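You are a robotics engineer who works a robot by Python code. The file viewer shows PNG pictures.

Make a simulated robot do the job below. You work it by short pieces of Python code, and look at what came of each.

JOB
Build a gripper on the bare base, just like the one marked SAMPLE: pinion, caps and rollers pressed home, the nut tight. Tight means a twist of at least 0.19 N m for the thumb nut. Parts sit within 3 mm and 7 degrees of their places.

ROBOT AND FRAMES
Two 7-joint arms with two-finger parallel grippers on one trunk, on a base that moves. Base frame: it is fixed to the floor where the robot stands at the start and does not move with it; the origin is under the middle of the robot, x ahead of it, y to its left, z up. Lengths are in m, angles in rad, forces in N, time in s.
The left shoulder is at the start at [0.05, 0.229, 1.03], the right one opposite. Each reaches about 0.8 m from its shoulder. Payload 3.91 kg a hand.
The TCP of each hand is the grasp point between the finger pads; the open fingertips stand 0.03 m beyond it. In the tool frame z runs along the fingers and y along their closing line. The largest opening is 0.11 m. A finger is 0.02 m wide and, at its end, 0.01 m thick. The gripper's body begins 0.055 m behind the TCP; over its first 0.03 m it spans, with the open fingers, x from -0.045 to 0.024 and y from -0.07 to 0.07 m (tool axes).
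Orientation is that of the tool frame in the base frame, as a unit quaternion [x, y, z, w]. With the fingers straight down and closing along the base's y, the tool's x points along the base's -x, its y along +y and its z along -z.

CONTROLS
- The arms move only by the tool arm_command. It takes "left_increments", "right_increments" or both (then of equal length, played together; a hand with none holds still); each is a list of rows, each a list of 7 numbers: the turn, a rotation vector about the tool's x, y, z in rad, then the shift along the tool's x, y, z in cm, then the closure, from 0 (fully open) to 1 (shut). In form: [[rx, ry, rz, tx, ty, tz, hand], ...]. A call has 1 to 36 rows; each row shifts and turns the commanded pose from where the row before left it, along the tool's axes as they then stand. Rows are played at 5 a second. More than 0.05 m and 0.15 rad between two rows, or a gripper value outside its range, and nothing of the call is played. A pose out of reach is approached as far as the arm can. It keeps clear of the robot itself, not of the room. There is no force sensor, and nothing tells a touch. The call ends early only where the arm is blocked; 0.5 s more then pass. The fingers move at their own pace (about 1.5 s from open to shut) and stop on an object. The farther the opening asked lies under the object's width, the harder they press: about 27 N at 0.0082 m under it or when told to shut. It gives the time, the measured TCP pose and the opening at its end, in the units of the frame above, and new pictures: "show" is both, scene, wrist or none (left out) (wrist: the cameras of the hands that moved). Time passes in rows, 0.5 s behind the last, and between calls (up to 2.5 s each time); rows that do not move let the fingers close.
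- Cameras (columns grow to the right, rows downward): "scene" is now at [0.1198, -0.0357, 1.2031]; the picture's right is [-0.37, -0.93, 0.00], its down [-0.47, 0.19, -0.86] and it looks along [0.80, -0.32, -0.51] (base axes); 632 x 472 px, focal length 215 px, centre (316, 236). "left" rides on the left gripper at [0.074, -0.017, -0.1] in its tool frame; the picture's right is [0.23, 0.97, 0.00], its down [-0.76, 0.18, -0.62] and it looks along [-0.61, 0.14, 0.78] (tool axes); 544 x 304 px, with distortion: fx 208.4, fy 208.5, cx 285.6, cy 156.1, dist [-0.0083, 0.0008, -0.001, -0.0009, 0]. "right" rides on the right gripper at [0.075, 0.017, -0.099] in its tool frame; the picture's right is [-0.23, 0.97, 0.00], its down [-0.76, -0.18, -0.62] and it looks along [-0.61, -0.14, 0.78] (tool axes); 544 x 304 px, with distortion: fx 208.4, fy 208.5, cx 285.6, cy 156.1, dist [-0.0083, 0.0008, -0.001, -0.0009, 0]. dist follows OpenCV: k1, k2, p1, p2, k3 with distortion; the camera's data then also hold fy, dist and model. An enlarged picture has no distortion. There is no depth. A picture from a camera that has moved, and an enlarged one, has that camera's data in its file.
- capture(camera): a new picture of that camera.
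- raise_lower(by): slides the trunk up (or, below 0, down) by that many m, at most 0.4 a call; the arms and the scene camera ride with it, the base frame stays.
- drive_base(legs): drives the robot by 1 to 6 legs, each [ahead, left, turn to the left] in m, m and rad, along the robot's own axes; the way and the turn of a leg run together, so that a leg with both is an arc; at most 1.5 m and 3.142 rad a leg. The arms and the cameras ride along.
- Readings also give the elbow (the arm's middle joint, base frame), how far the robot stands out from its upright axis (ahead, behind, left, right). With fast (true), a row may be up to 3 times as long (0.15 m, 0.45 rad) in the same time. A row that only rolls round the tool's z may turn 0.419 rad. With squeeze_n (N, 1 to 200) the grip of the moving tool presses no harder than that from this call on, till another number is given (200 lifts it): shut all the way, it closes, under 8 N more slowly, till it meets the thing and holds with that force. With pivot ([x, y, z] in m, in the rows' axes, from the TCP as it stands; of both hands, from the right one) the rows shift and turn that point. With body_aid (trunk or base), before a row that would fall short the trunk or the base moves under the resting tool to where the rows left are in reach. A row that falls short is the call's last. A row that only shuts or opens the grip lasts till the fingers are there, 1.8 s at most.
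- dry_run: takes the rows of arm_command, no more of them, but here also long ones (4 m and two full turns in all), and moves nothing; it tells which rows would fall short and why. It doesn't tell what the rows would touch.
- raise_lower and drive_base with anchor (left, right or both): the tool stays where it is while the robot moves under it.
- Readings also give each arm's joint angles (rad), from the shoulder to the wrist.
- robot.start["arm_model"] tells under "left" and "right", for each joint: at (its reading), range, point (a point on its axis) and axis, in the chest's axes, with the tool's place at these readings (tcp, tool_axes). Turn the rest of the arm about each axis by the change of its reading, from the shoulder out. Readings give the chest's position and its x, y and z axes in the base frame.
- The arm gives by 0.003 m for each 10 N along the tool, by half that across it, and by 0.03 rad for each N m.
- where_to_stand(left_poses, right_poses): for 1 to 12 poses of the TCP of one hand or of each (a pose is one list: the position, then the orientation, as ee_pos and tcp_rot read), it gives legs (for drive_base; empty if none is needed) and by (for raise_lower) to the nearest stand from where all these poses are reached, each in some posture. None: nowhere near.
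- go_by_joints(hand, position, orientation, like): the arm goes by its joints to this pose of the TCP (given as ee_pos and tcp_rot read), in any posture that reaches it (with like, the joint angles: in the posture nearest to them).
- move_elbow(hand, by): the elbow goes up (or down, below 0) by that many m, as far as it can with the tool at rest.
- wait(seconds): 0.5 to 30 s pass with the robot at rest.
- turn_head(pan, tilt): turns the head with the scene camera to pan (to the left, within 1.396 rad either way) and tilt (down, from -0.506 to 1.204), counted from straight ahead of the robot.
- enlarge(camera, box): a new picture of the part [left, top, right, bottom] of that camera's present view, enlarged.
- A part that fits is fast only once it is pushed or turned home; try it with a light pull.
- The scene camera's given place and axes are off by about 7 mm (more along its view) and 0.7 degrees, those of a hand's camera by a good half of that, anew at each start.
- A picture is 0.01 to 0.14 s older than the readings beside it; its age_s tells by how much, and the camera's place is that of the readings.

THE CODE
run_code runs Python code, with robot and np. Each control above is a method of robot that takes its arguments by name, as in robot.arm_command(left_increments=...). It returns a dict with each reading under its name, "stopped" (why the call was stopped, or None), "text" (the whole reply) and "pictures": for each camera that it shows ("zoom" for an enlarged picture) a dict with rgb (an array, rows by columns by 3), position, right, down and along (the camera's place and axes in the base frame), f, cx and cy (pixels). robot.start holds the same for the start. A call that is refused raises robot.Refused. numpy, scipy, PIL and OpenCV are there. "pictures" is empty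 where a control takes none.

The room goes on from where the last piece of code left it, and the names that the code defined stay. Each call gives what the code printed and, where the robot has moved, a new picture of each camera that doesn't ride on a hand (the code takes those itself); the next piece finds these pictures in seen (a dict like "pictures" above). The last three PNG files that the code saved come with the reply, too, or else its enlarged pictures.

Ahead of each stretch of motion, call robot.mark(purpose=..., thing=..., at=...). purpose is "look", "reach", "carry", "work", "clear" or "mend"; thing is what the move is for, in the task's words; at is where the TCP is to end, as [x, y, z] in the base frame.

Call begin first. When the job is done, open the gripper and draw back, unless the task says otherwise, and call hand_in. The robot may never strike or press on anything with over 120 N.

Request:
begin()

```text
The code runs in /workdir/runs/start0.
clock: 0.0
left_ee_pos: [0.4524, 0.008, 1.1065]
left_tcp_rot: [0.0, 1.0, 0.001, 0.0]
left_gripper_width: 0.1099
left_joint angles: [2.0, 0.126, -1.311, 1.171, -1.269, 2.007, -1.972]
left_elbow: [0.3297, 0.2498, 1.1663]
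right_ee_pos: [0.3708, -0.304, 1.0822]
right_tcp_rot: [0.0, 1.0, 0.0, -0.001]
right_gripper_width: 0.11
right_joint angles: [-0.234, 2.276, 0.627, 1.808, -0.831, 1.662, -2.559]
right_elbow: [0.1121, -0.457, 1.2294]
trunk travel left (down, up): [-0.25, 0.253]
robot x, y, heading: [0.0022, -0.0018, -0.004]
stands out: [0.497, 0.295, 0.318, 0.532]
chest position: [0.0018, -0.0006, 1.0298]
chest axes: [[1.0, 0.0, 0.0], [0.0, 1.0, 0.0], [0.0, 0.0, 1.0]]
head pan, tilt: [-0.375, 0.532]
at 0 s; pictures: scene
```

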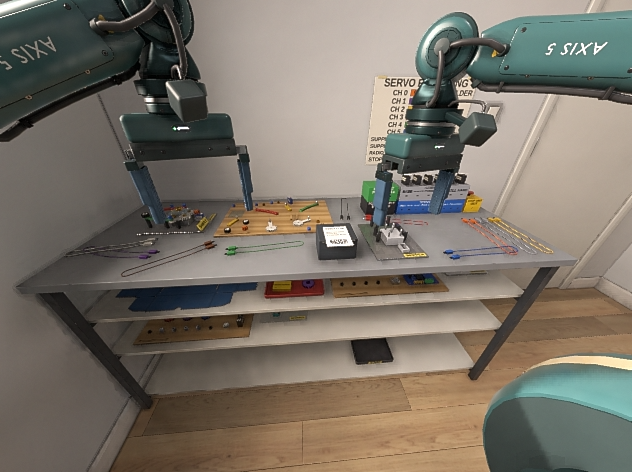

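```python
print(robot.start.keys())
print(robot.start['text'] if 'text' in robot.start else '')
from PIL import Image
def save(p,name,scale=1):
    im=Image.fromarray(p['rgb'])
    if scale!=1: im=im.resize((int(im.width*scale),int(im.height*scale)),Image.LANCZOS)
    im.save(name)
r=robot.enlarge(camera='scene',box=[120,180,230,260]); save(r['pictures']['zoom'],'a.png')
print({k:v for k,v in r['pictures']['zoom'].items() if k!='rgb'}, r['pictures']['zoom']['rgb'].shape)
r=robot.enlarge(camera='scene',box=[210,170,340,260]); save(r['pictures']['zoom'],'b.png')
r=robot.enlarge(camera='scene',box=[335,190,445,275]); save(r['pictures']['zoom'],'c.png')
print(robot.start['arm_model'])
```

```text
dict_keys(['stopped', 'text', 'clock', 'left_ee_pos', 'left_tcp_rot', 'left_gripper_width', 'left_joint angles', 'left_elbow', 'right_ee_pos', 'right_tcp_rot', 'right_gripper_width', 'right_joint angles', 'right_elbow', 'trunk travel left (down, up)', 'robot x, y, heading', 'stands out', 'chest position', 'chest axes', 'head pan, tilt', 'pictures', 'arm_model'])
clock: 0.0
left_ee_pos: [0.4524, 0.008, 1.1065]
left_tcp_rot: [0.0, 1.0, 0.001, 0.0]
left_gripper_width: 0.1099
left_joint angles: [2.0, 0.126, -1.311, 1.171, -1.269, 2.007, -1.972]
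left_elbow: [0.3297, 0.2498, 1.1663]
right_ee_pos: [0.3708, -0.304, 1.0822]
right_tcp_rot: [0.0, 1.0, 0.0, -0.001]
right_gripper_width: 0.11
right_joint angles: [-0.234, 2.276, 0.627, 1.808, -0.831, 1.662, -2.559]
right_elbow: [0.1121, -0.457, 1.2294]
trunk travel left (down, up): [-0.25, 0.253]
robot x, y, heading: [0.0022, -0.0018, -0.004]
stands out: [0.497, 0.295, 0.318, 0.532]
chest position: [0.0018, -0.0006, 1.0298]
chest axes: [[1.0, 0.0, 0.0], [0.0, 1.0, 0.0], [0.0, 0.0, 1.0]]
head pan, tilt: [-0.375, 0.532]
{'position': array([ 0.1198, -0.0357,  1.2031]), 'right': array([-0.3671, -0.9302,  0.    ]), 'down': array([-0.4721,  0.1863, -0.8617]), 'along': array([ 0.8015, -0.3163, -0.5075]), 'f': 1235.9, 'cx': 1126.1, 'cy': 327.9, 'age_s': 0.03} (472, 632, 3)
{'left': {'at': [2.00015, 0.12636, -1.31074, 1.17146, -1.26816, 2.00678, -1.97152], 'range': [[-1.15192, 2.96706], [-0.40143, 2.56563], [-2.56563, 2.56563], [0.03491, 2.51327], [-2.86234, 2.86234], [-2.00713, 2.00713], [-3.00197, 3.00197]], 'point': [[0.05, 0.1646, 0.0], [0.05, 0.229, 0.0], [0.1339, 0.2407, 0.0384], [0.3297, 0.2489, 0.1337], [0.3803, 0.1785, 0.1797], [0.4525, 0.0083, 0.2659], [0.4525, 0.0083, 0.2109]], 'axis': [[0.0, -1.0, 0.0], [-0.4162, 0.0, 0.9093], [-0.902, -0.1259, -0.4129], [0.4317, -0.255, -0.8652], [-0.3541, 0.8343, -0.4225], [0.9206, 0.3905, -0.0003], [0.0002, 0.0004, 1.0]], 'slides': [False, False, False, False, False, False, False], 'tcp': [0.4525, 0.0083, 0.0759], 'tool_axes': [[-1.0, -0.0004, 0.0002], [-0.0004, 1.0, -0.0004], [-0.0002, -0.0004, -1.0]]}, 'right': {'at': [-0.23353, 2.27678, 0.62622, 1.80851, -0.8306, 1.66155, -2.55795], 'range': [[-1.15192, 2.96706], [-0.40143, 2.56563], [-2.56563, 2.56563], [0.03491, 2.51327], [-2.86234, 2.86234], [-2.00713, 2.00713], [-3.00197, 3.00197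]], 'point': [[0.05, -0.1646, 0.0], [0.05, -0.229, 0.0], [0.064, -0.2998, 0.0587], [0.1144, -0.4573, 0.2006], [0.2012, -0.4176, 0.2227], [0.3708, -0.3057, 0.2413], [0.3708, -0.3057, 0.1863]], 'axis': [[0.0, -1.0, 0.0], [-0.9729, 0.0, 0.2313], [0.1501, -0.761, 0.6311], [-0.4276, 0.5256, 0.7355], [0.831, 0.5488, 0.091], [-0.5511, 0.8344, 0.0002], [0.0001, 0.0003, -1.0]], 'slides': [False, False, False, False, False, False, False], 'tcp': [0.3708, -0.3056, 0.0513], 'tool_axes': [[-1.0, 0.0, -0.0001], [0.0, 1.0, 0.0003], [0.0001, 0.0003, -1.0]]}}
at 0 s; pictures: a.png, b.png, c.png
```

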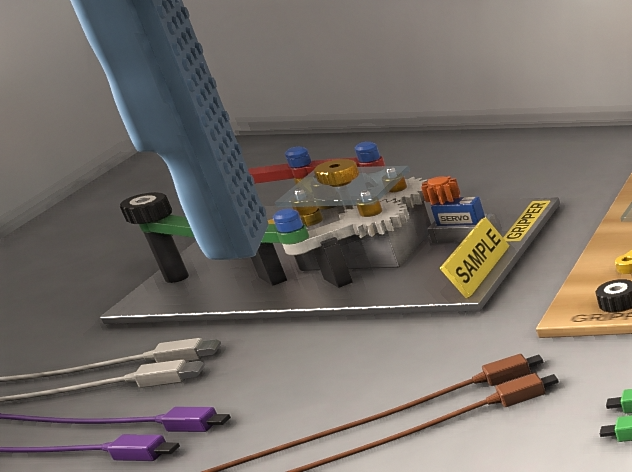

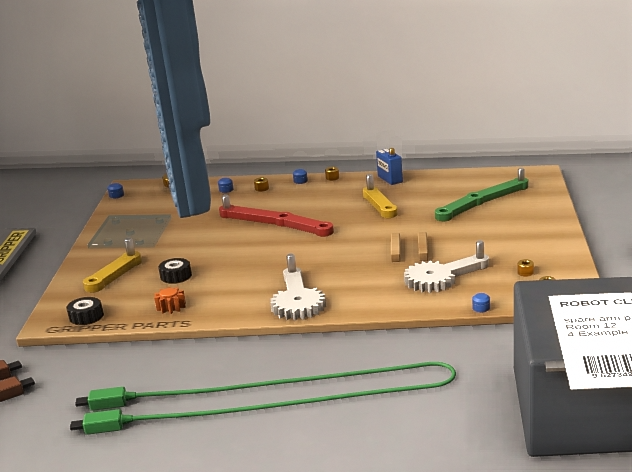

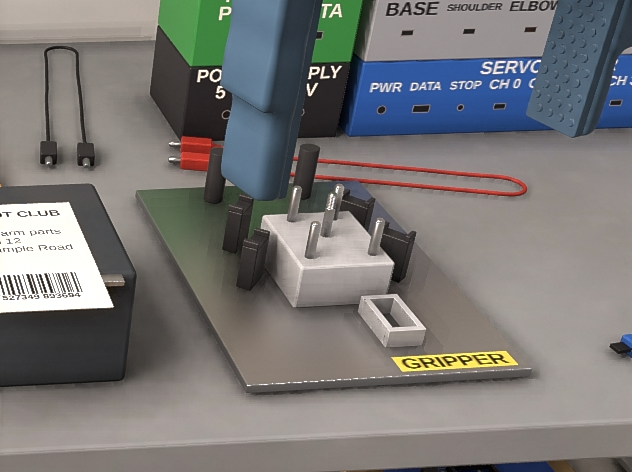

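```python
L=robot.capture(camera='left'); R=robot.capture(camera='right')
save(L['pictures']['left'],'a.png',2); save(R['pictures']['right'],'b.png',2)
for r in (L['pictures']['left'],R['pictures']['right']): print({k:v for k,v in r.items() if k!='rgb'})
print(L['text'])
```

```text
{'position': array([ 0.3789, -0.0084,  1.2063]), 'right': array([-0.2286,  0.9736, -0.0024]), 'down': array([0.761 , 0.1802, 0.6232]), 'along': array([ 0.6071,  0.1406, -0.782 ]), 'f': 208.4, 'cx': 285.6, 'cy': 156.1, 'fy': 208.5, 'dist': array([-0.0083,  0.0008, -0.001 , -0.0009,  0.    ]), 'model': 'radial', 'age_s': 0.032}
{'position': array([ 0.2953, -0.2876,  1.1811]), 'right': array([ 0.2266,  0.974 , -0.0016]), 'down': array([ 0.7612, -0.1761,  0.624 ]), 'along': array([ 0.6076, -0.1426, -0.7813]), 'f': 208.4, 'cx': 285.6, 'cy': 156.1, 'fy': 208.5, 'dist': array([-0.0083,  0.0008, -0.001 , -0.0009,  0.    ]), 'model': 'radial', 'age_s': 0.034}
taken
at 0 s; pictures: a.png, b.png
```

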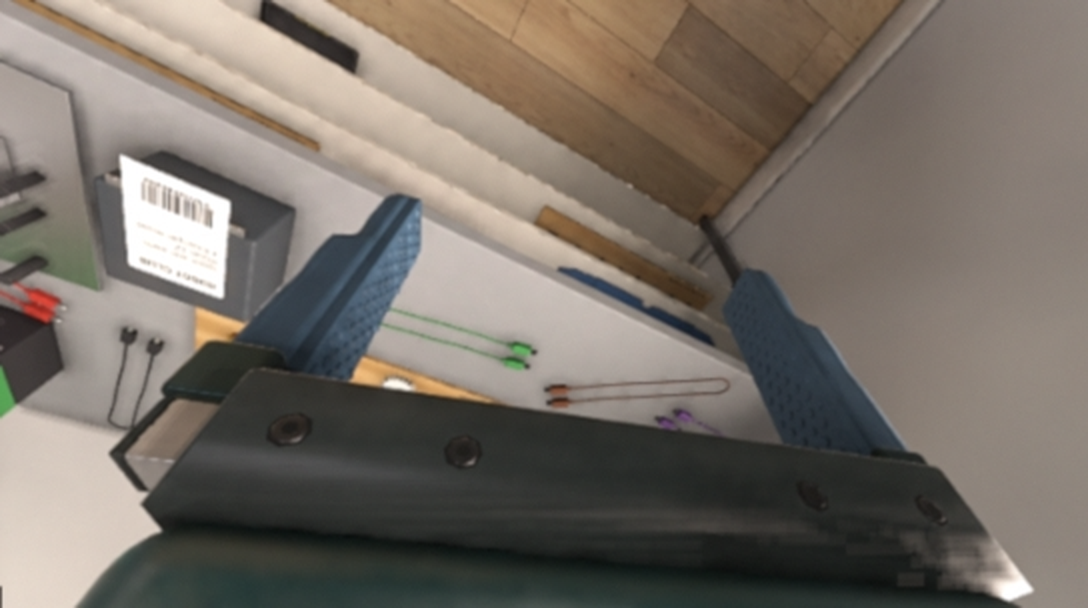

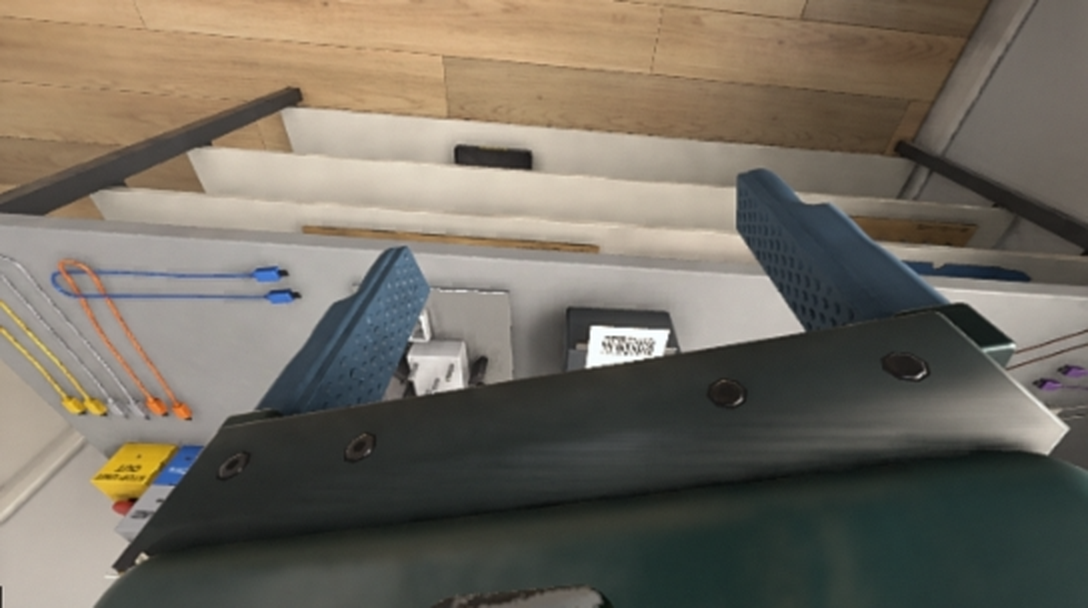

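```python
import cv2
from scipy.spatial.transform import Rotation as Rot
np.set_printoptions(precision=4,suppress=True,linewidth=150)
def ray(p,u,v):
    if 'dist' in p and p['dist'] is not None:
        K=np.array([[p['f'],0,p['cx']],[0,p.get('fy',p['f']),p['cy']],[0,0,1]])
        x,y=cv2.undistortPoints(np.array([[[u,v]]],float),K,np.array(p['dist'],float))[0,0]
    else:
        x=(u-p['cx'])/p['f']; y=(v-p['cy'])/p['f']
    d=np.array(p['along'])+x*np.array(p['right'])+y*np.array(p['down'])
    return np.array(p['position'],float),d/np.linalg.norm(d)
def onz(p,u,v,z):
    o,d=ray(p,u,v); return o+d*(z-o[2])/d[2]
def tri(obs):
    A=np.zeros((3,3));b=np.zeros(3);rs=[]
    for p,u,v in obs:
        o,d=ray(p,u,v);M=np.eye(3)-np.outer(d,d);A+=M;b+=M@o;rs.append((o,d))
    X=np.linalg.solve(A,b)
    return X,[np.linalg.norm(np.cross(X-o,d)) for o,d in rs]
def proj(p,X):
    d=np.array(X)-p['position']; z=d@p['along']
    return np.array([p['cx']+p['f']*(d@p['right'])/z,p['cy']+p.get('fy',p['f'])*(d@p['down'])/z])
S0=robot.start['pictures']['scene']; l0=L['pictures']['left']; r0=R['pictures']['right']
print(tri([(S0,227,253),(l0,530/2,365/2)]))
print(tri([(S0,227,247.5),(l0,535/2,350/2)]))
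print(tri([(S0,226,252),(l0,535/2,350/2)]))
print(tri([(S0,444,252),(r0,297/2,297/2)]))
print(tri([(S0,378.3,260.3),(r0,509/2,291/2),(l0,72/2,91/2)]))
for nm,uv in dict(fl=(15,287),fr=(578,260),bl=(160,199),br=(480,200),base1=(378.3,260.3),base2=(428,257),base3=(358.5,224),board_fl=(213.5,235),board_bl=(231,203),board_br=(326,201.5),samp_fl=(138,235),samp_fr=(203,233),samp_br=(217,214)).items():
    print(nm,onz(S0,*uv,0.80))
```

```text
(array([0.8686, 0.0346, 0.7325]), [np.float64(0.0022494667909408587), np.float64(0.002249466790940872)])
(array([0.7329, 0.0223, 0.8375]), [np.float64(0.006100643808046037), np.float64(0.006100643808046062)])
(array([0.7697, 0.0289, 0.7992]), [np.float64(0.0033116562991514025), np.float64(0.003311656299151396)])
(array([ 0.5096, -0.6589,  0.7916]), [np.float64(0.007858038905272934), np.float64(0.007858038905272844)])
(array([ 0.552 , -0.4197,  0.7965]), [np.float64(0.0034203777263090342), np.float64(0.0029234205184628334), np.float64(0.0041700908148400995)])
fl [0.8012 0.5473 0.8   ]
fr [ 0.3213 -0.9896  0.8   ]
bl [1.4089 0.3304 0.8   ]
br [ 0.7863 -1.2082  0.8   ]
base1 [ 0.5476 -0.412   0.8   ]
base2 [ 0.5043 -0.5688  0.8   ]
base3 [ 0.7825 -0.4836  0.8   ]
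board_fl [0.9033 0.0653 0.8   ]
board_bl [ 1.2143 -0.0113  0.8   ]
board_br [ 1.0587 -0.4608  0.8   ]
samp_fl [1.0065 0.3266 0.8   ]
samp_fr [0.9341 0.1024 0.8   ]
samp_br [1.099  0.0535 0.8   ]
at 0 s; pictures: none, as the robot has not moved
```

```python
def zoom(cam,box,name=None,scale=1):
    r=robot.enlarge(camera=cam,box=[int(b) for b in box]); p=r['pictures']['zoom']
    if name: save(p,name,scale)
    return p
z1=zoom('scene',[140,195,210,240],'a.png',2)
z2=zoom('scene',[210,190,290,245],'b.png',2)
z3=zoom('scene',[265,190,345,245],'c.png',2)
for z in (z1,z2,z3): print(z['f'],z['cx'],z['cy'],z['rgb'].shape)
```

```text
1942.2 1589.0 403.0 (472, 632, 3)
1699.4 837.4 382.1 (472, 632, 3)
1699.4 402.9 382.1 (472, 632, 3)
at 0 s; pictures: a.png, b.png, c.png
```

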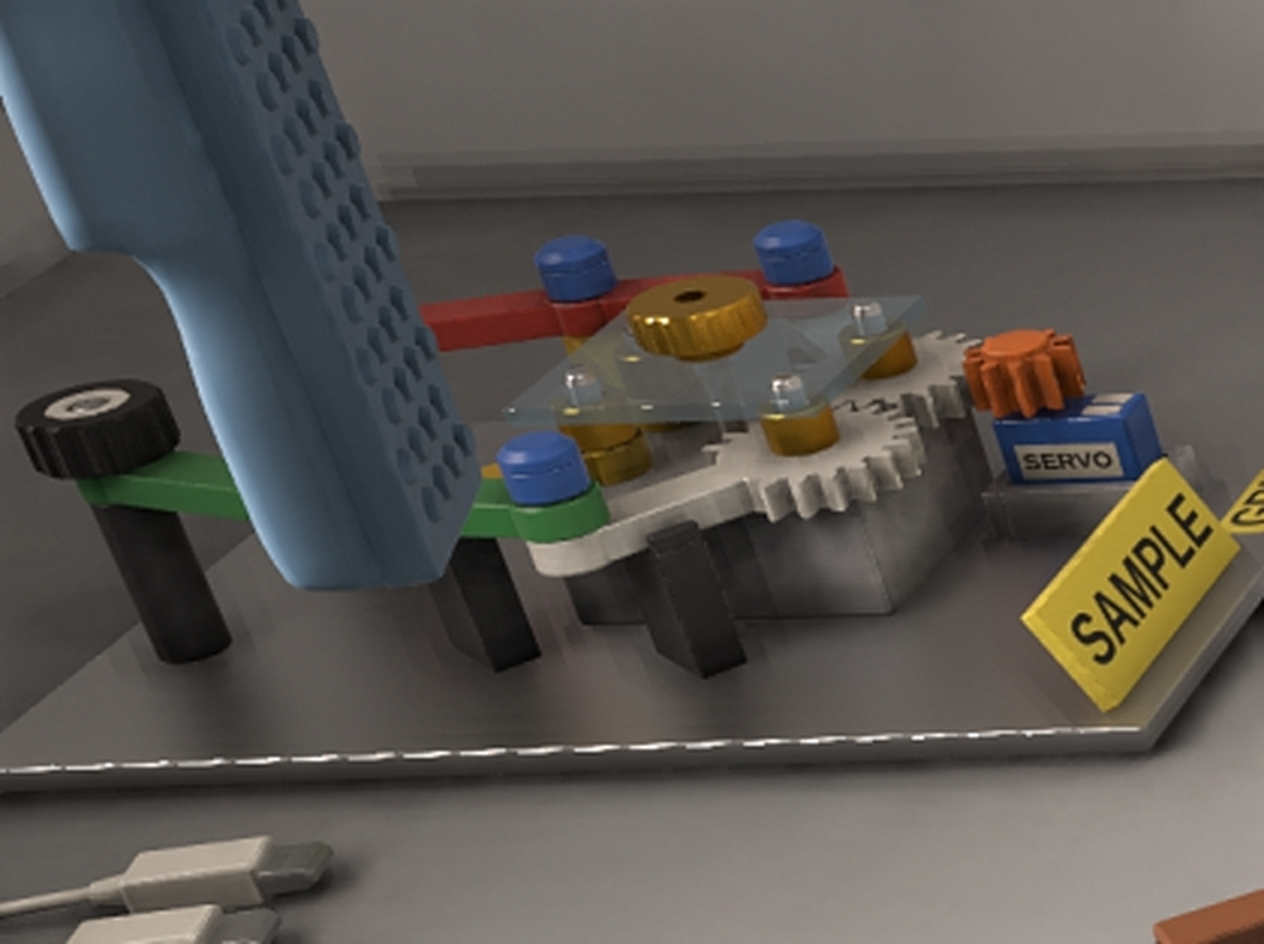

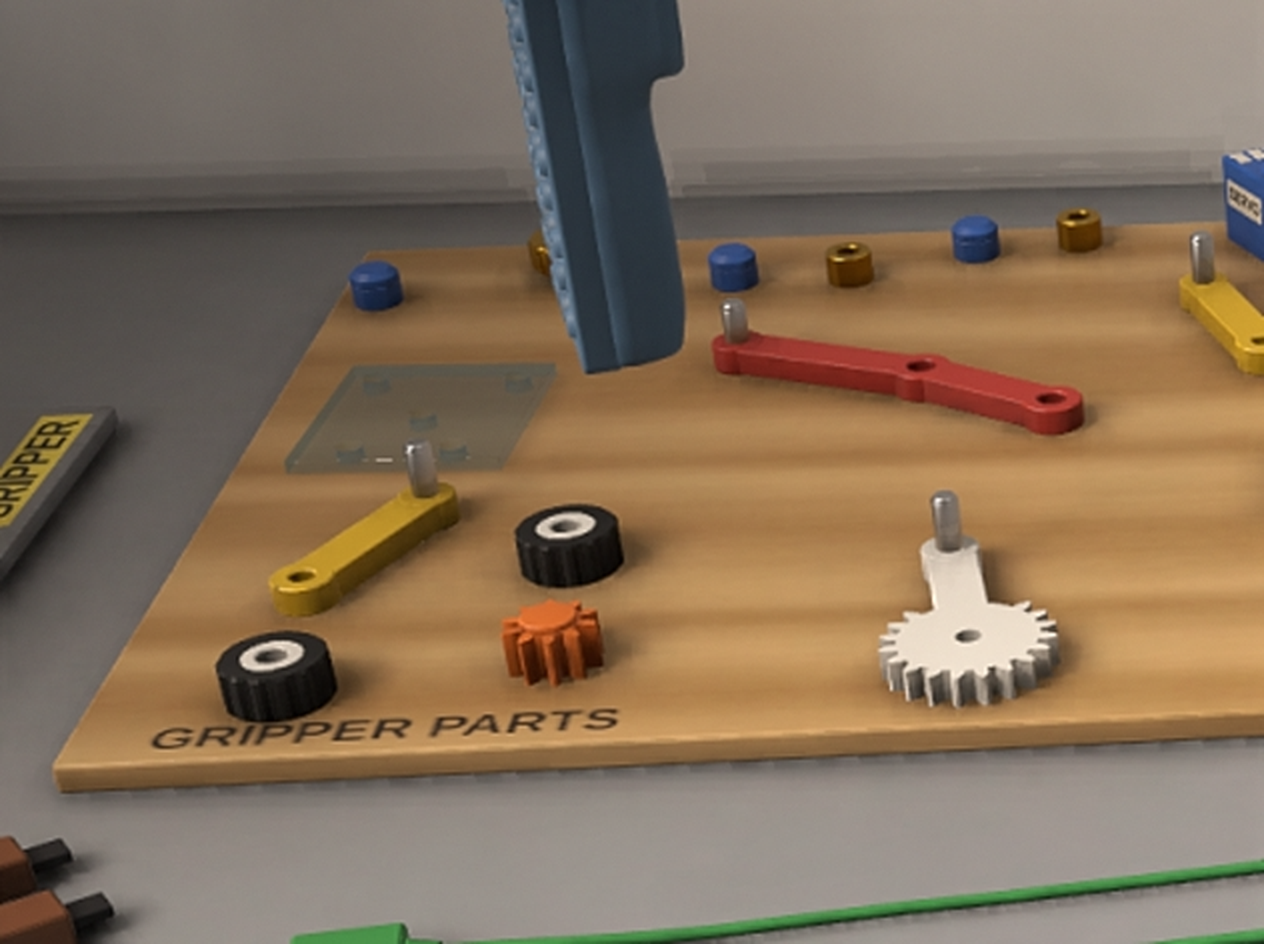

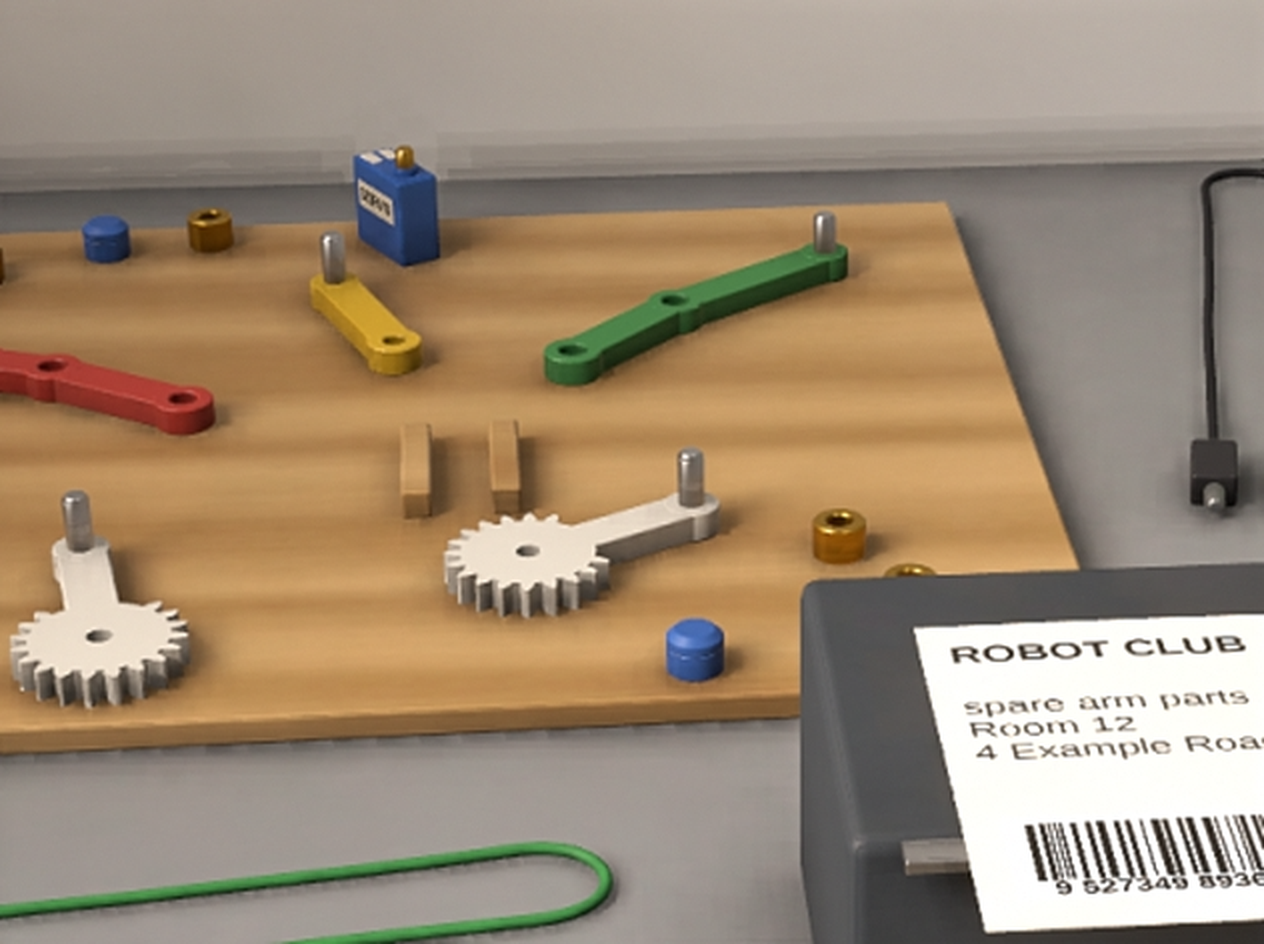

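```python
def quat_down(yaw):  # yaw=0: tool x along -x base
    return (Rot.from_euler('z',yaw)*Rot.from_quat([0,1,0,0])).as_quat()
th0=-0.303
def TF(n,l,z=0): return np.array([n*np.cos(th0)-l*np.sin(th0),n*np.sin(th0)+l*np.cos(th0),z])
def toTF(X): return np.array([X[0]*np.cos(th0)+X[1]*np.sin(th0),-X[0]*np.sin(th0)+X[1]*np.cos(th0),X[2]])
pts={'cap1':(z2,376,300),'brass1':(z2,545,268),'cap2':(z2,733,283),'brass2':(z2,850,278),'cap3':(z2,976,255),'brass3':(z2,1080,243),'servo':(z3,400,250),'greenmid':(z3,675,322),'cap4':(z3,695,668),'roller1':(z2,277,700),'cover':(z2,422,422),'gear1':(z2,968,665),'gear2':(z3,528,580),'rails':(z3,460,480),'brass4':(z3,838,550)}
for k,(p,u,v) in pts.items(): print(k,toTF(onz(p,u/2,v/2,0.803)))
q=list(quat_down(th0))
for nm,P in dict(far=[TF(1.11,0.33,0.84)],farbase=[TF(1.11,0.1,0.84),TF(0.76,-0.31,0.88)],base=[TF(0.76,-0.31,0.88)]).items():
    for h in ('left_poses','right_poses'):
        try:
            r=robot.where_to_stand(**{h:[list(p)+q for p in P]}); print(nm,h,r['text'])
        except Exception as e: print(e)
```

```text
cap1 [1.1066 0.3233 0.803 ]
brass1 [1.1286 0.2778 0.803 ]
cap2 [1.1122 0.218  0.803 ]
brass2 [1.1137 0.1829 0.803 ]
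cap3 [1.1297 0.1463 0.803 ]
brass3 [1.1373 0.1148 0.803 ]
servo [1.1272 0.0555 0.803 ]
greenmid [ 1.0641 -0.0278  0.803 ]
cap4 [ 0.8505 -0.0242  0.803 ]
roller1 [0.8571 0.2841 0.803 ]
cover [1.0162 0.2881 0.803 ]
gear1 [0.8626 0.1208 0.803 ]
gear2 [0.9001 0.0162 0.803 ]
rails [0.9603 0.0344 0.803 ]
brass4 [ 0.9112 -0.0641  0.803 ]
far left_poses legs: [[0.375, 0.075, 0.0], [0.0, 0.0, -1.571]]
by: 0.0
far right_poses legs: [[0.45, 0.3, 0.0], [0.0, 0.0, 1.047]]
by: 0.0
farbase left_poses legs: [[0.3, -0.15, 0.0], [0.0, 0.0, -1.571]]
by: 0.0
farbase right_poses legs: [[0.375, 0.075, 0.0], [0.0, 0.0, 0.524]]
by: 0.0
base left_poses legs: [[0.225, -0.45, 0.0]]
by: 0.0
base right_poses legs: [[0.15, -0.075, 0.0]]
by: 0.0
at 0 s; pictures: scene
```

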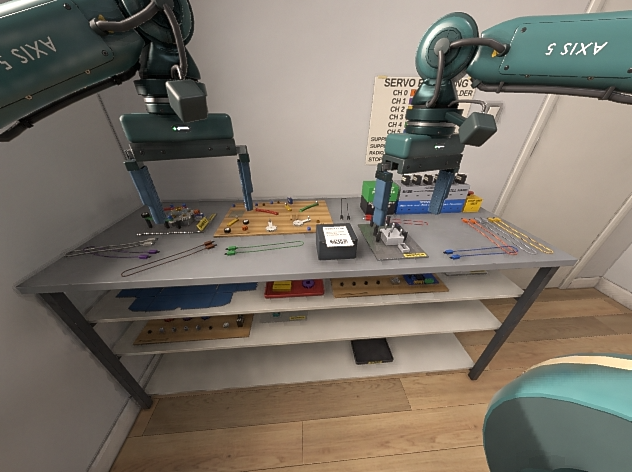

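```python
res=[]
for n in (1.10,1.13,1.16,1.19):
  for l in (-0.1,0.0,0.1,0.2,0.3):
    r=robot.where_to_stand(left_poses=[list(TF(n,l,0.84))+q])
    lg=r.get('legs')
    if lg:
        x,y=lg[0][:2]; h=sum(a[2] for a in lg); t=toTF([x,y,0])
        print(n,l,lg,r['by'],'n,l,head',t[:2],round(h-th0,2))
    else: print(n,l,r['text'])
```

```text
1.1 -0.1 [[0.3, -0.15, 0.0], [0.0, 0.0, -1.571]] 0.0 n,l,head [ 0.3311 -0.0537] -1.27
1.1 0.0 [[0.3, -0.15, 0.0], [0.0, 0.0, -1.571]] 0.0 n,l,head [ 0.3311 -0.0537] -1.27
1.1 0.1 [[0.375, 0.075, 0.0], [0.0, 0.0, -1.571]] 0.0 n,l,head [0.3355 0.1835] -1.27
1.1 0.2 [[0.375, 0.075, 0.0], [0.0, 0.0, -1.571]] 0.0 n,l,head [0.3355 0.1835] -1.27
1.1 0.3 [[0.375, 0.075, 0.0], [0.0, 0.0, -1.571]] 0.0 n,l,head [0.3355 0.1835] -1.27
1.13 -0.1 [[0.3, -0.15, 0.0], [0.0, 0.0, -1.571]] 0.0 n,l,head [ 0.3311 -0.0537] -1.27
1.13 0.0 [[0.3, -0.15, 0.0], [0.0, 0.0, -1.571]] 0.0 n,l,head [ 0.3311 -0.0537] -1.27
1.13 0.1 [[0.375, 0.075, 0.0], [0.0, 0.0, -1.571]] 0.0 n,l,head [0.3355 0.1835] -1.27
1.13 0.2 [[0.375, 0.075, 0.0], [0.0, 0.0, -1.571]] 0.0 n,l,head [0.3355 0.1835] -1.27
1.13 0.3 [[0.375, 0.075, 0.0], [0.0, 0.0, -1.571]] 0.0 n,l,head [0.3355 0.1835] -1.27
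1.16 -0.1 legs: None
by: None
1.16 0.0 legs: None
by: None
1.16 0.1 legs: None
by: None
1.16 0.2 legs: None
by: None
1.16 0.3 legs: None
by: None
1.19 -0.1 legs: None
by: None
1.19 0.0 legs: None
by: None
1.19 0.1 legs: None
by: None
1.19 0.2 legs: None
by: None
1.19 0.3 legs: None
by: None
at 0 s; pictures: scene
```

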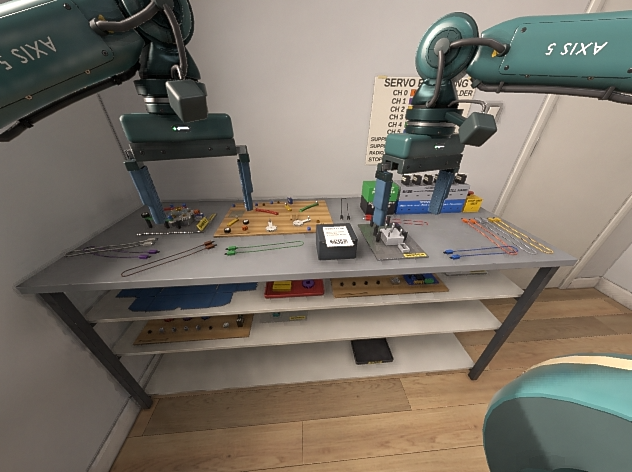

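```python
from scipy.optimize import least_squares
AM=robot.start['arm_model']
def fk(qj,hand='left',full=False):
    m=AM[hand]; T=np.eye(4); pts=[]
    for i in range(7):
        a=np.array(m['axis'][i]);a=a/np.linalg.norm(a);p=np.array(m['point'][i])
        pts.append(T[:3,:3]@p+T[:3,3])
        Rm=Rot.from_rotvec(a*(qj[i]-m['at'][i])).as_matrix()
        Ti=np.eye(4);Ti[:3,:3]=Rm;Ti[:3,3]=p-Rm@p;T=T@Ti
    P=T[:3,:3]@np.array(m['tcp'])+T[:3,3]; Rr=T[:3,:3]@np.array(m['tool_axes']).T
    return (P,Rr,pts) if full else (P,Rr)
m=AM['left'];pt=np.array(m['point'])
print('upper',np.linalg.norm(pt[3]-pt[1]),'fore',np.linalg.norm(pt[5]-pt[3]))
for q4 in (0.035,0.2,0.4,0.6,0.8,1.2):
    qq=list(m['at']);qq[3]=q4;P,Rr,ps=fk(qq,full=True);print(q4,np.linalg.norm(ps[5]-ps[1]))
parts={k:toTF(onz(p,u/2,v/2,0.803)) for k,(p,u,v) in pts.items()}
parts['base_near']=np.array([0.69,-0.33,0]);parts['base_far']=np.array([0.88,-0.34,0])
for lr in (0.1,0.15,0.2,0.25):
  for a in (-1.05,-1.27):
    sh=np.array([0.335+0.05*np.cos(a)-0.229*np.sin(a), lr+0.05*np.sin(a)+0.229*np.cos(a)])
    print(lr,a,sh,{k:round(float(np.linalg.norm(v[:2]-sh)),3) for k,v in parts.items() if k in('cap1','brass1','cap2','cap3','brass3','servo','base_far','base_near','gear1')})
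```

```text
upper 0.3106505915011269 fore 0.3007408186462224
0.035 0.6106914695200505
0.2 0.6110247572600054
0.4 0.6058597129920478
0.6 0.5946427724484918
0.8 0.5774861076339575
1.2 0.5260976680557843
0.1 -1.05 [0.5585 0.1706] {'cap1': 0.569, 'brass1': 0.58, 'cap2': 0.556, 'cap3': 0.572, 'brass3': 0.581, 'servo': 0.58, 'gear1': 0.308, 'base_near': 0.518, 'base_far': 0.603}
0.1 -1.27 [0.5685 0.1201] {'cap1': 0.575, 'brass1': 0.582, 'cap2': 0.552, 'cap3': 0.562, 'brass3': 0.569, 'servo': 0.562, 'gear1': 0.294, 'base_near': 0.466, 'base_far': 0.556}
0.15 -1.05 [0.5585 0.2206] {'cap1': 0.558, 'brass1': 0.573, 'cap2': 0.554, 'cap3': 0.576, 'brass3': 0.588, 'servo': 0.592, 'gear1': 0.32, 'base_near': 0.566, 'base_far': 0.646}
0.15 -1.27 [0.5685 0.1701] {'cap1': 0.559, 'brass1': 0.57, 'cap2': 0.546, 'cap3': 0.562, 'brass3': 0.571, 'servo': 0.57, 'gear1': 0.298, 'base_near': 0.515, 'base_far': 0.598}
0.2 -1.05 [0.5585 0.2706] {'cap1': 0.551, 'brass1': 0.57, 'cap2': 0.556, 'cap3': 0.584, 'brass3': 0.599, 'servo': 0.608, 'gear1': 0.339, 'base_near': 0.615, 'base_far': 0.69}
0.2 -1.27 [0.5685 0.2201] {'cap1': 0.548, 'brass1': 0.563, 'cap2': 0.544, 'cap3': 0.566, 'brass3': 0.578, 'servo': 0.582, 'gear1': 0.31, 'base_near': 0.563, 'base_far': 0.641}
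0.25 -1.05 [0.5585 0.3206] {'cap1': 0.548, 'brass1': 0.572, 'cap2': 0.563, 'cap3': 0.597, 'brass3': 0.614, 'servo': 0.627, 'gear1': 0.364, 'base_near': 0.664, 'base_far': 0.735}
0.25 -1.27 [0.5685 0.2701] {'cap1': 0.541, 'brass1': 0.56, 'cap2': 0.546, 'cap3': 0.575, 'brass3': 0.59, 'servo': 0.598, 'gear1': 0.33, 'base_near': 0.612, 'base_far': 0.685}
at 0 s; pictures: none, as the robot has not moved
```

```python
robot.mark(purpose='reach',thing='parts board',at=[0.75,0.008,1.106])
r=robot.drive_base(legs=[[0.30,0,0]]); print(r['text'])
S1=r['pictures']['scene']
l1=robot.capture(camera='left')['pictures']['left']; r1=robot.capture(camera='right')['pictures']['right']
save(l1,'a.png',2); save(r1,'b.png',2); save(S1,'c.png',2)
```

```text
clock: 2.2
left_ee_pos: [0.7527, 0.0093, 1.1063]
left_tcp_rot: [-0.001, 1.0, 0.001, 0.0]
left_gripper_width: 0.1099
left_joint angles: [2.0, 0.126, -1.311, 1.171, -1.267, 2.007, -1.972]
left_elbow: [0.6289, 0.25, 1.1637]
right_ee_pos: [0.6722, -0.3029, 1.0806]
right_tcp_rot: [-0.001, 1.0, 0.0, -0.001]
right_gripper_width: 0.11
right_joint angles: [-0.234, 2.278, 0.627, 1.808, -0.831, 1.662, -2.559]
right_elbow: [0.4165, -0.4554, 1.2317]
trunk travel left (down, up): [-0.25, 0.253]
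robot x, y, heading: [0.3046, -0.0008, 0.002]
stands out: [0.497, 0.295, 0.318, 0.532]
chest position: [0.3005, 0.0003, 1.0298]
chest axes: [[1.0, 0.0023, 0.0001], [-0.0023, 1.0, 0.0], [-0.0001, 0.0, 1.0]]
head pan, tilt: [-0.375, 0.532]
at 2 s; pictures: scene, a.png, b.png, c.png
```

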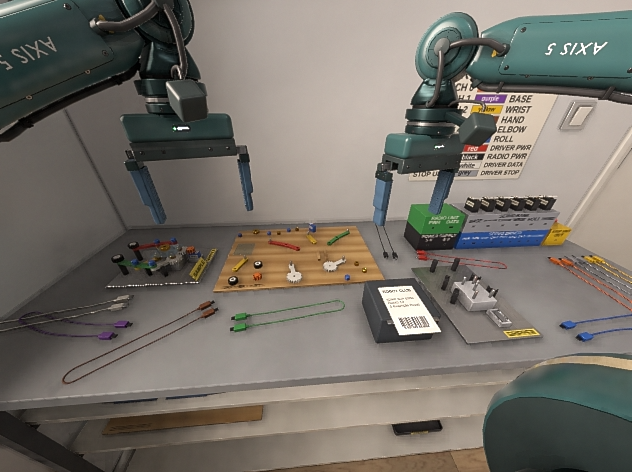

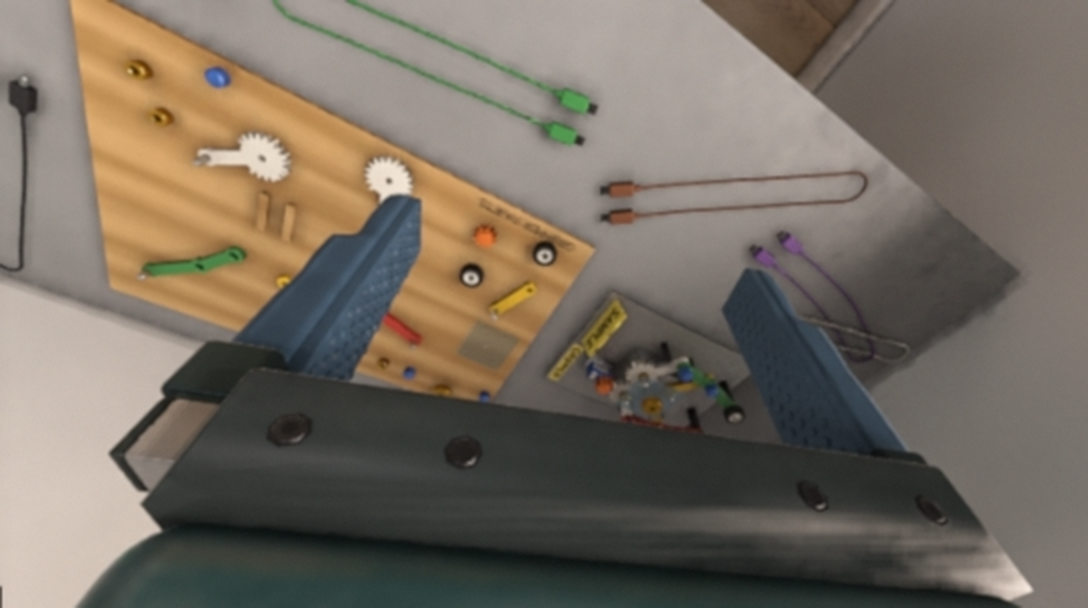

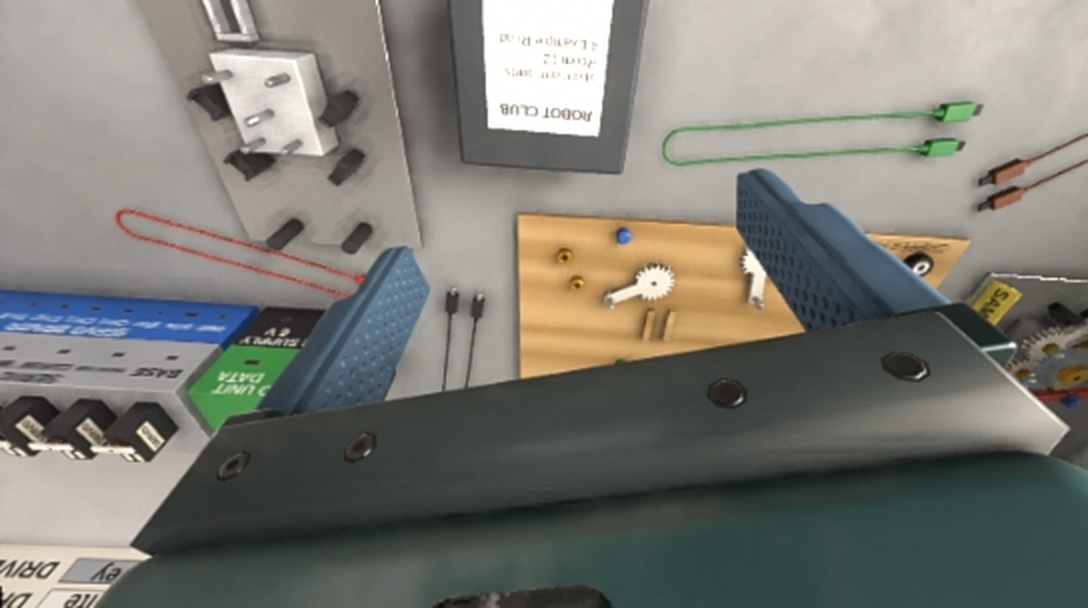

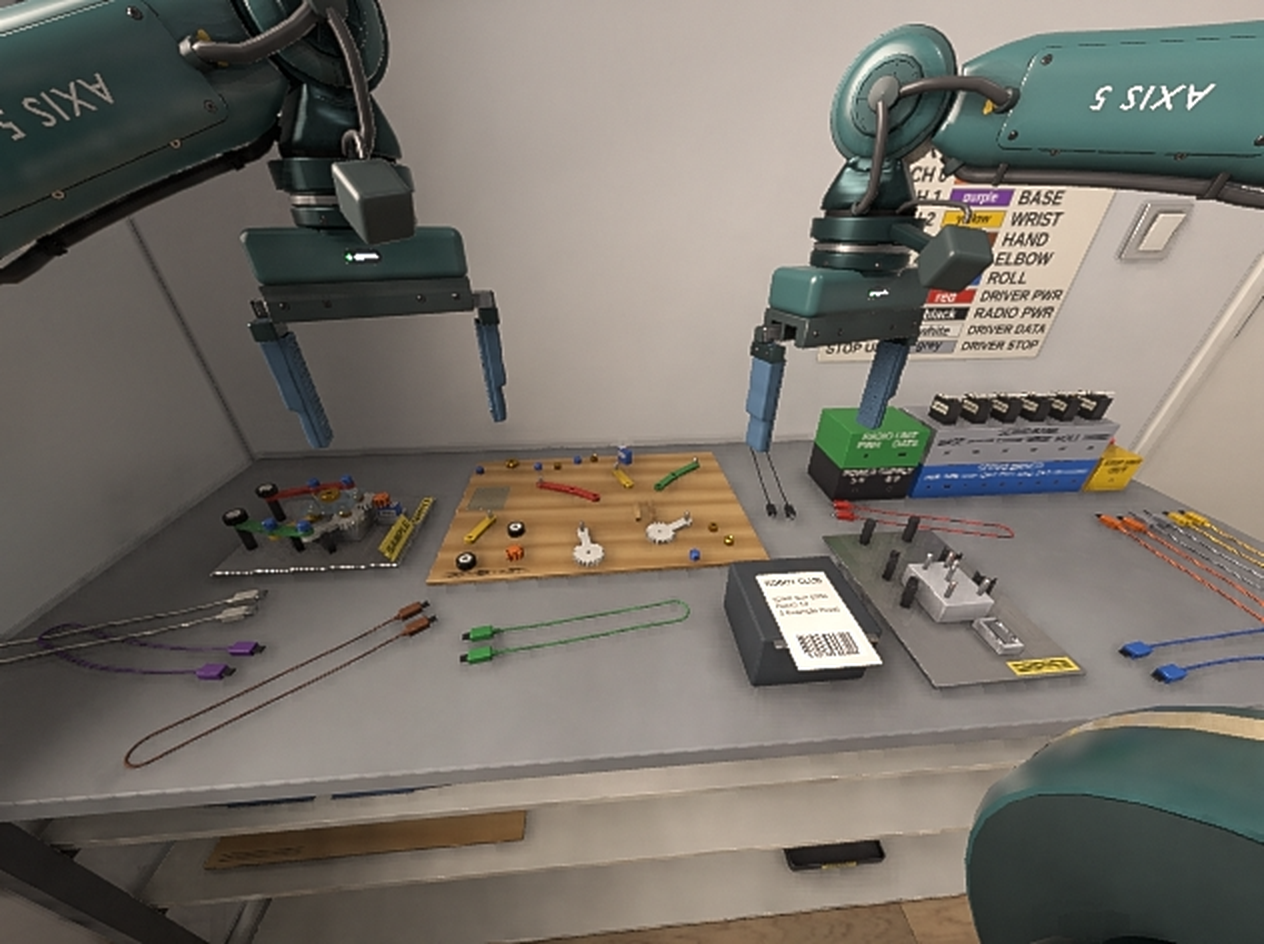

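```python
sA=zoom('scene',[105,225,205,295],'a.png',2)
sB=zoom('left',[285,160,385,220],'b.png',2)
sC=zoom('scene',[140,232,205,280],'c.png',2)
```

```text
at 2 s; pictures: a.png, b.png, c.png
```

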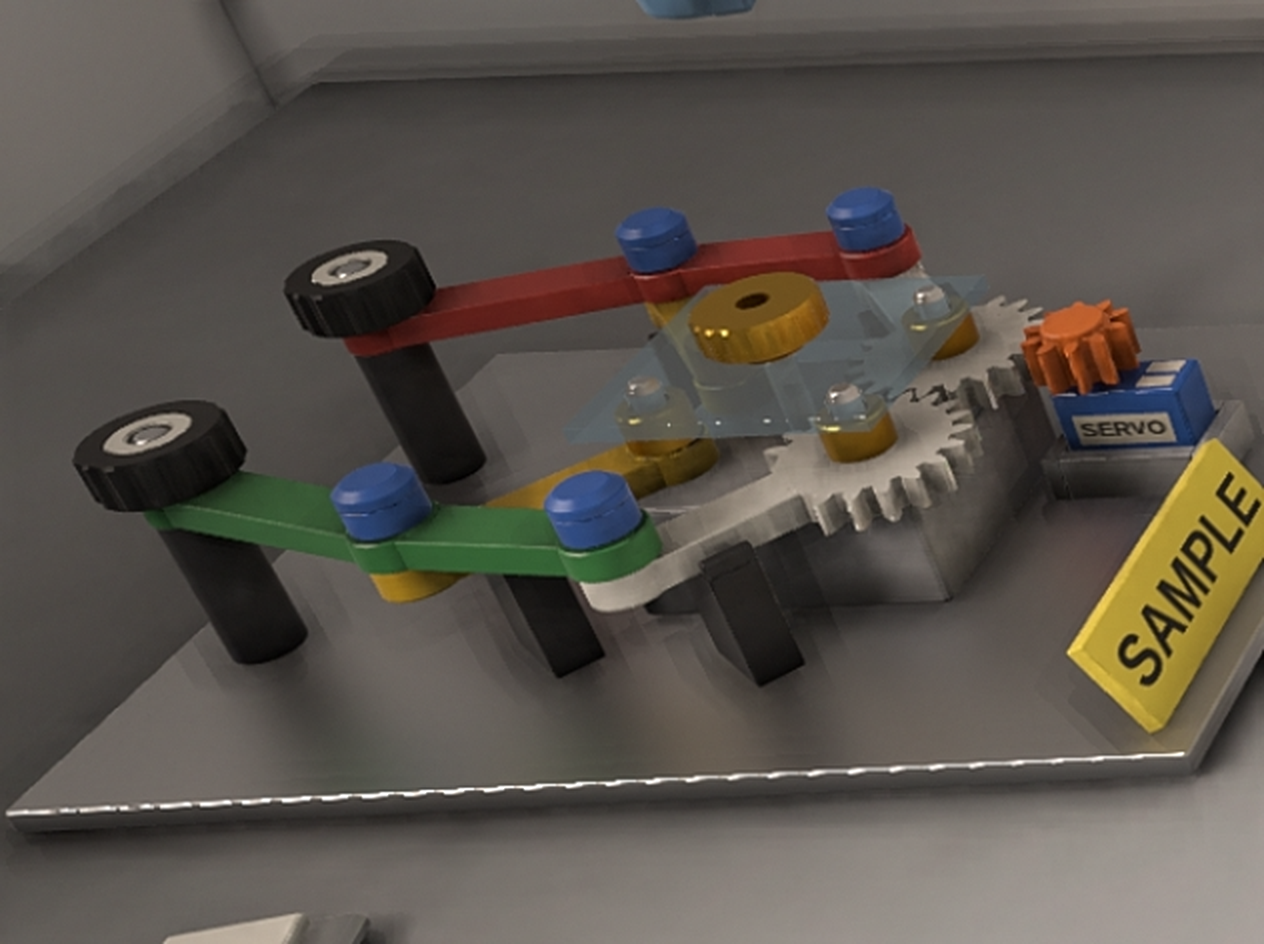

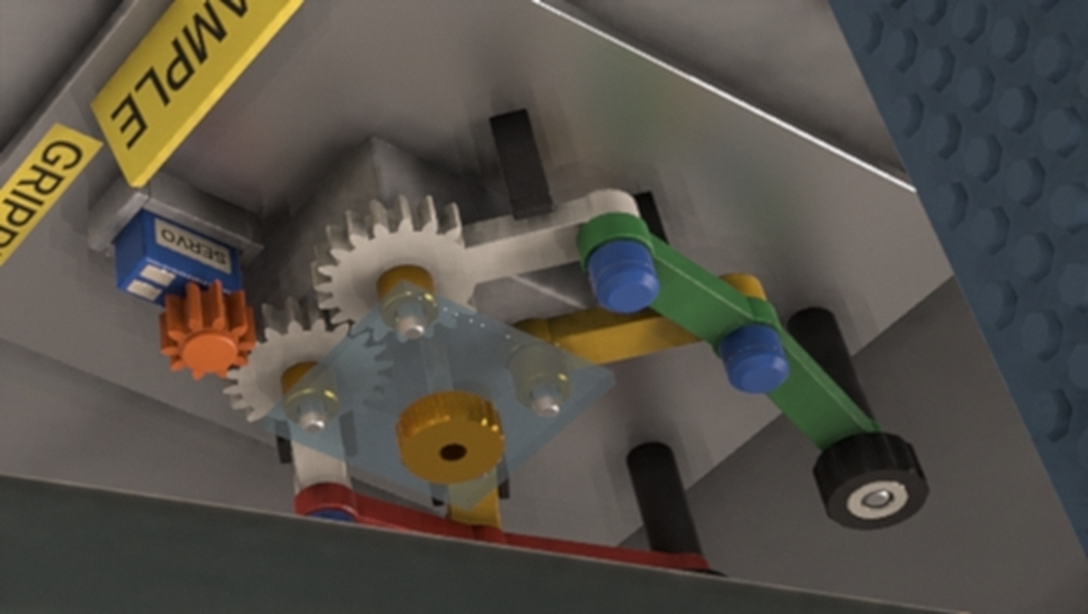

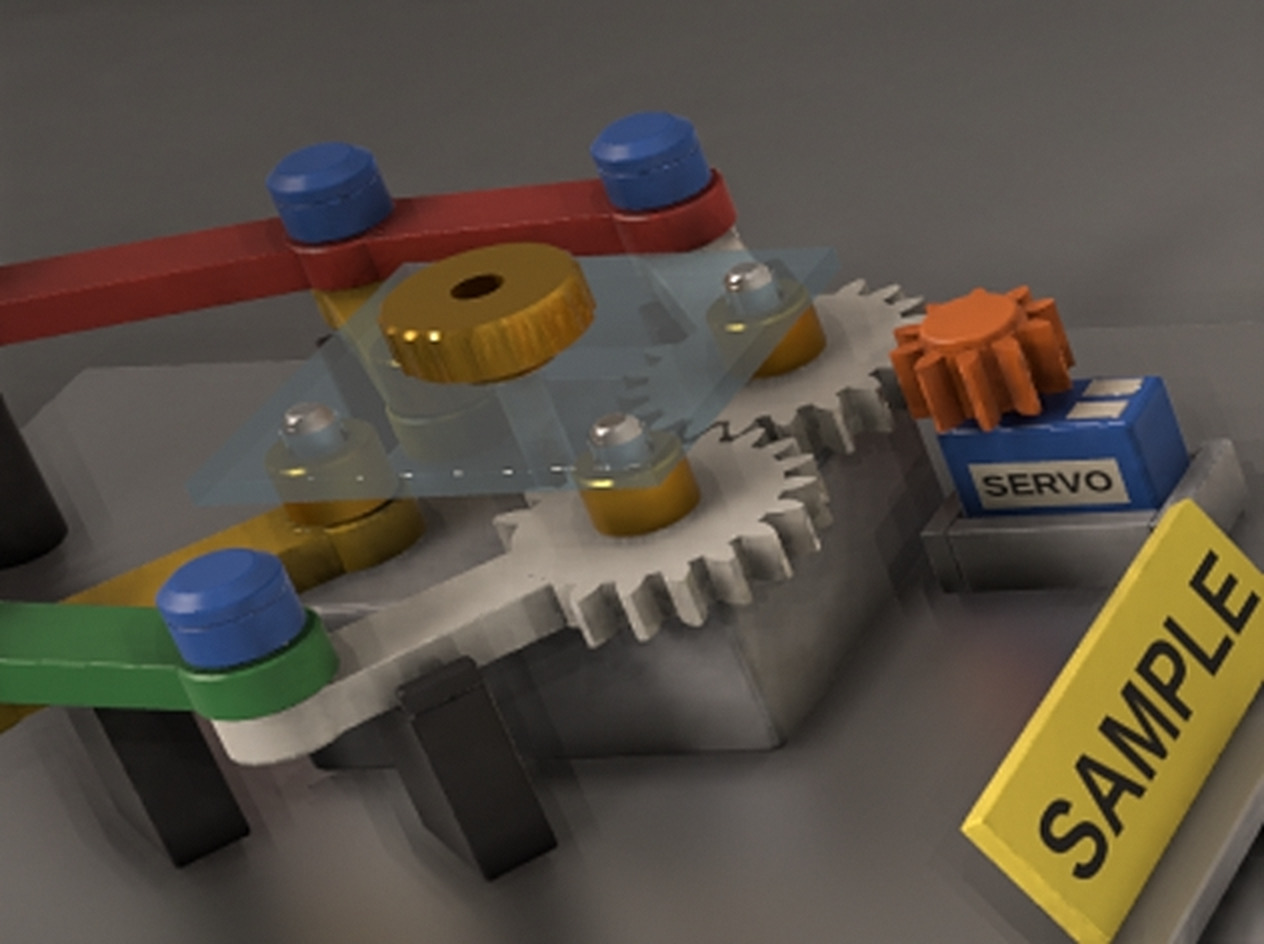

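```python
bA=zoom('right',[70,0,220,130],'a.png',2)
bB=zoom('scene',[420,250,530,335],'b.png',2)
pA=zoom('scene',[228,215,328,290],'c.png',2)
```

```text
at 2 s; pictures: a.png, b.png, c.png
```

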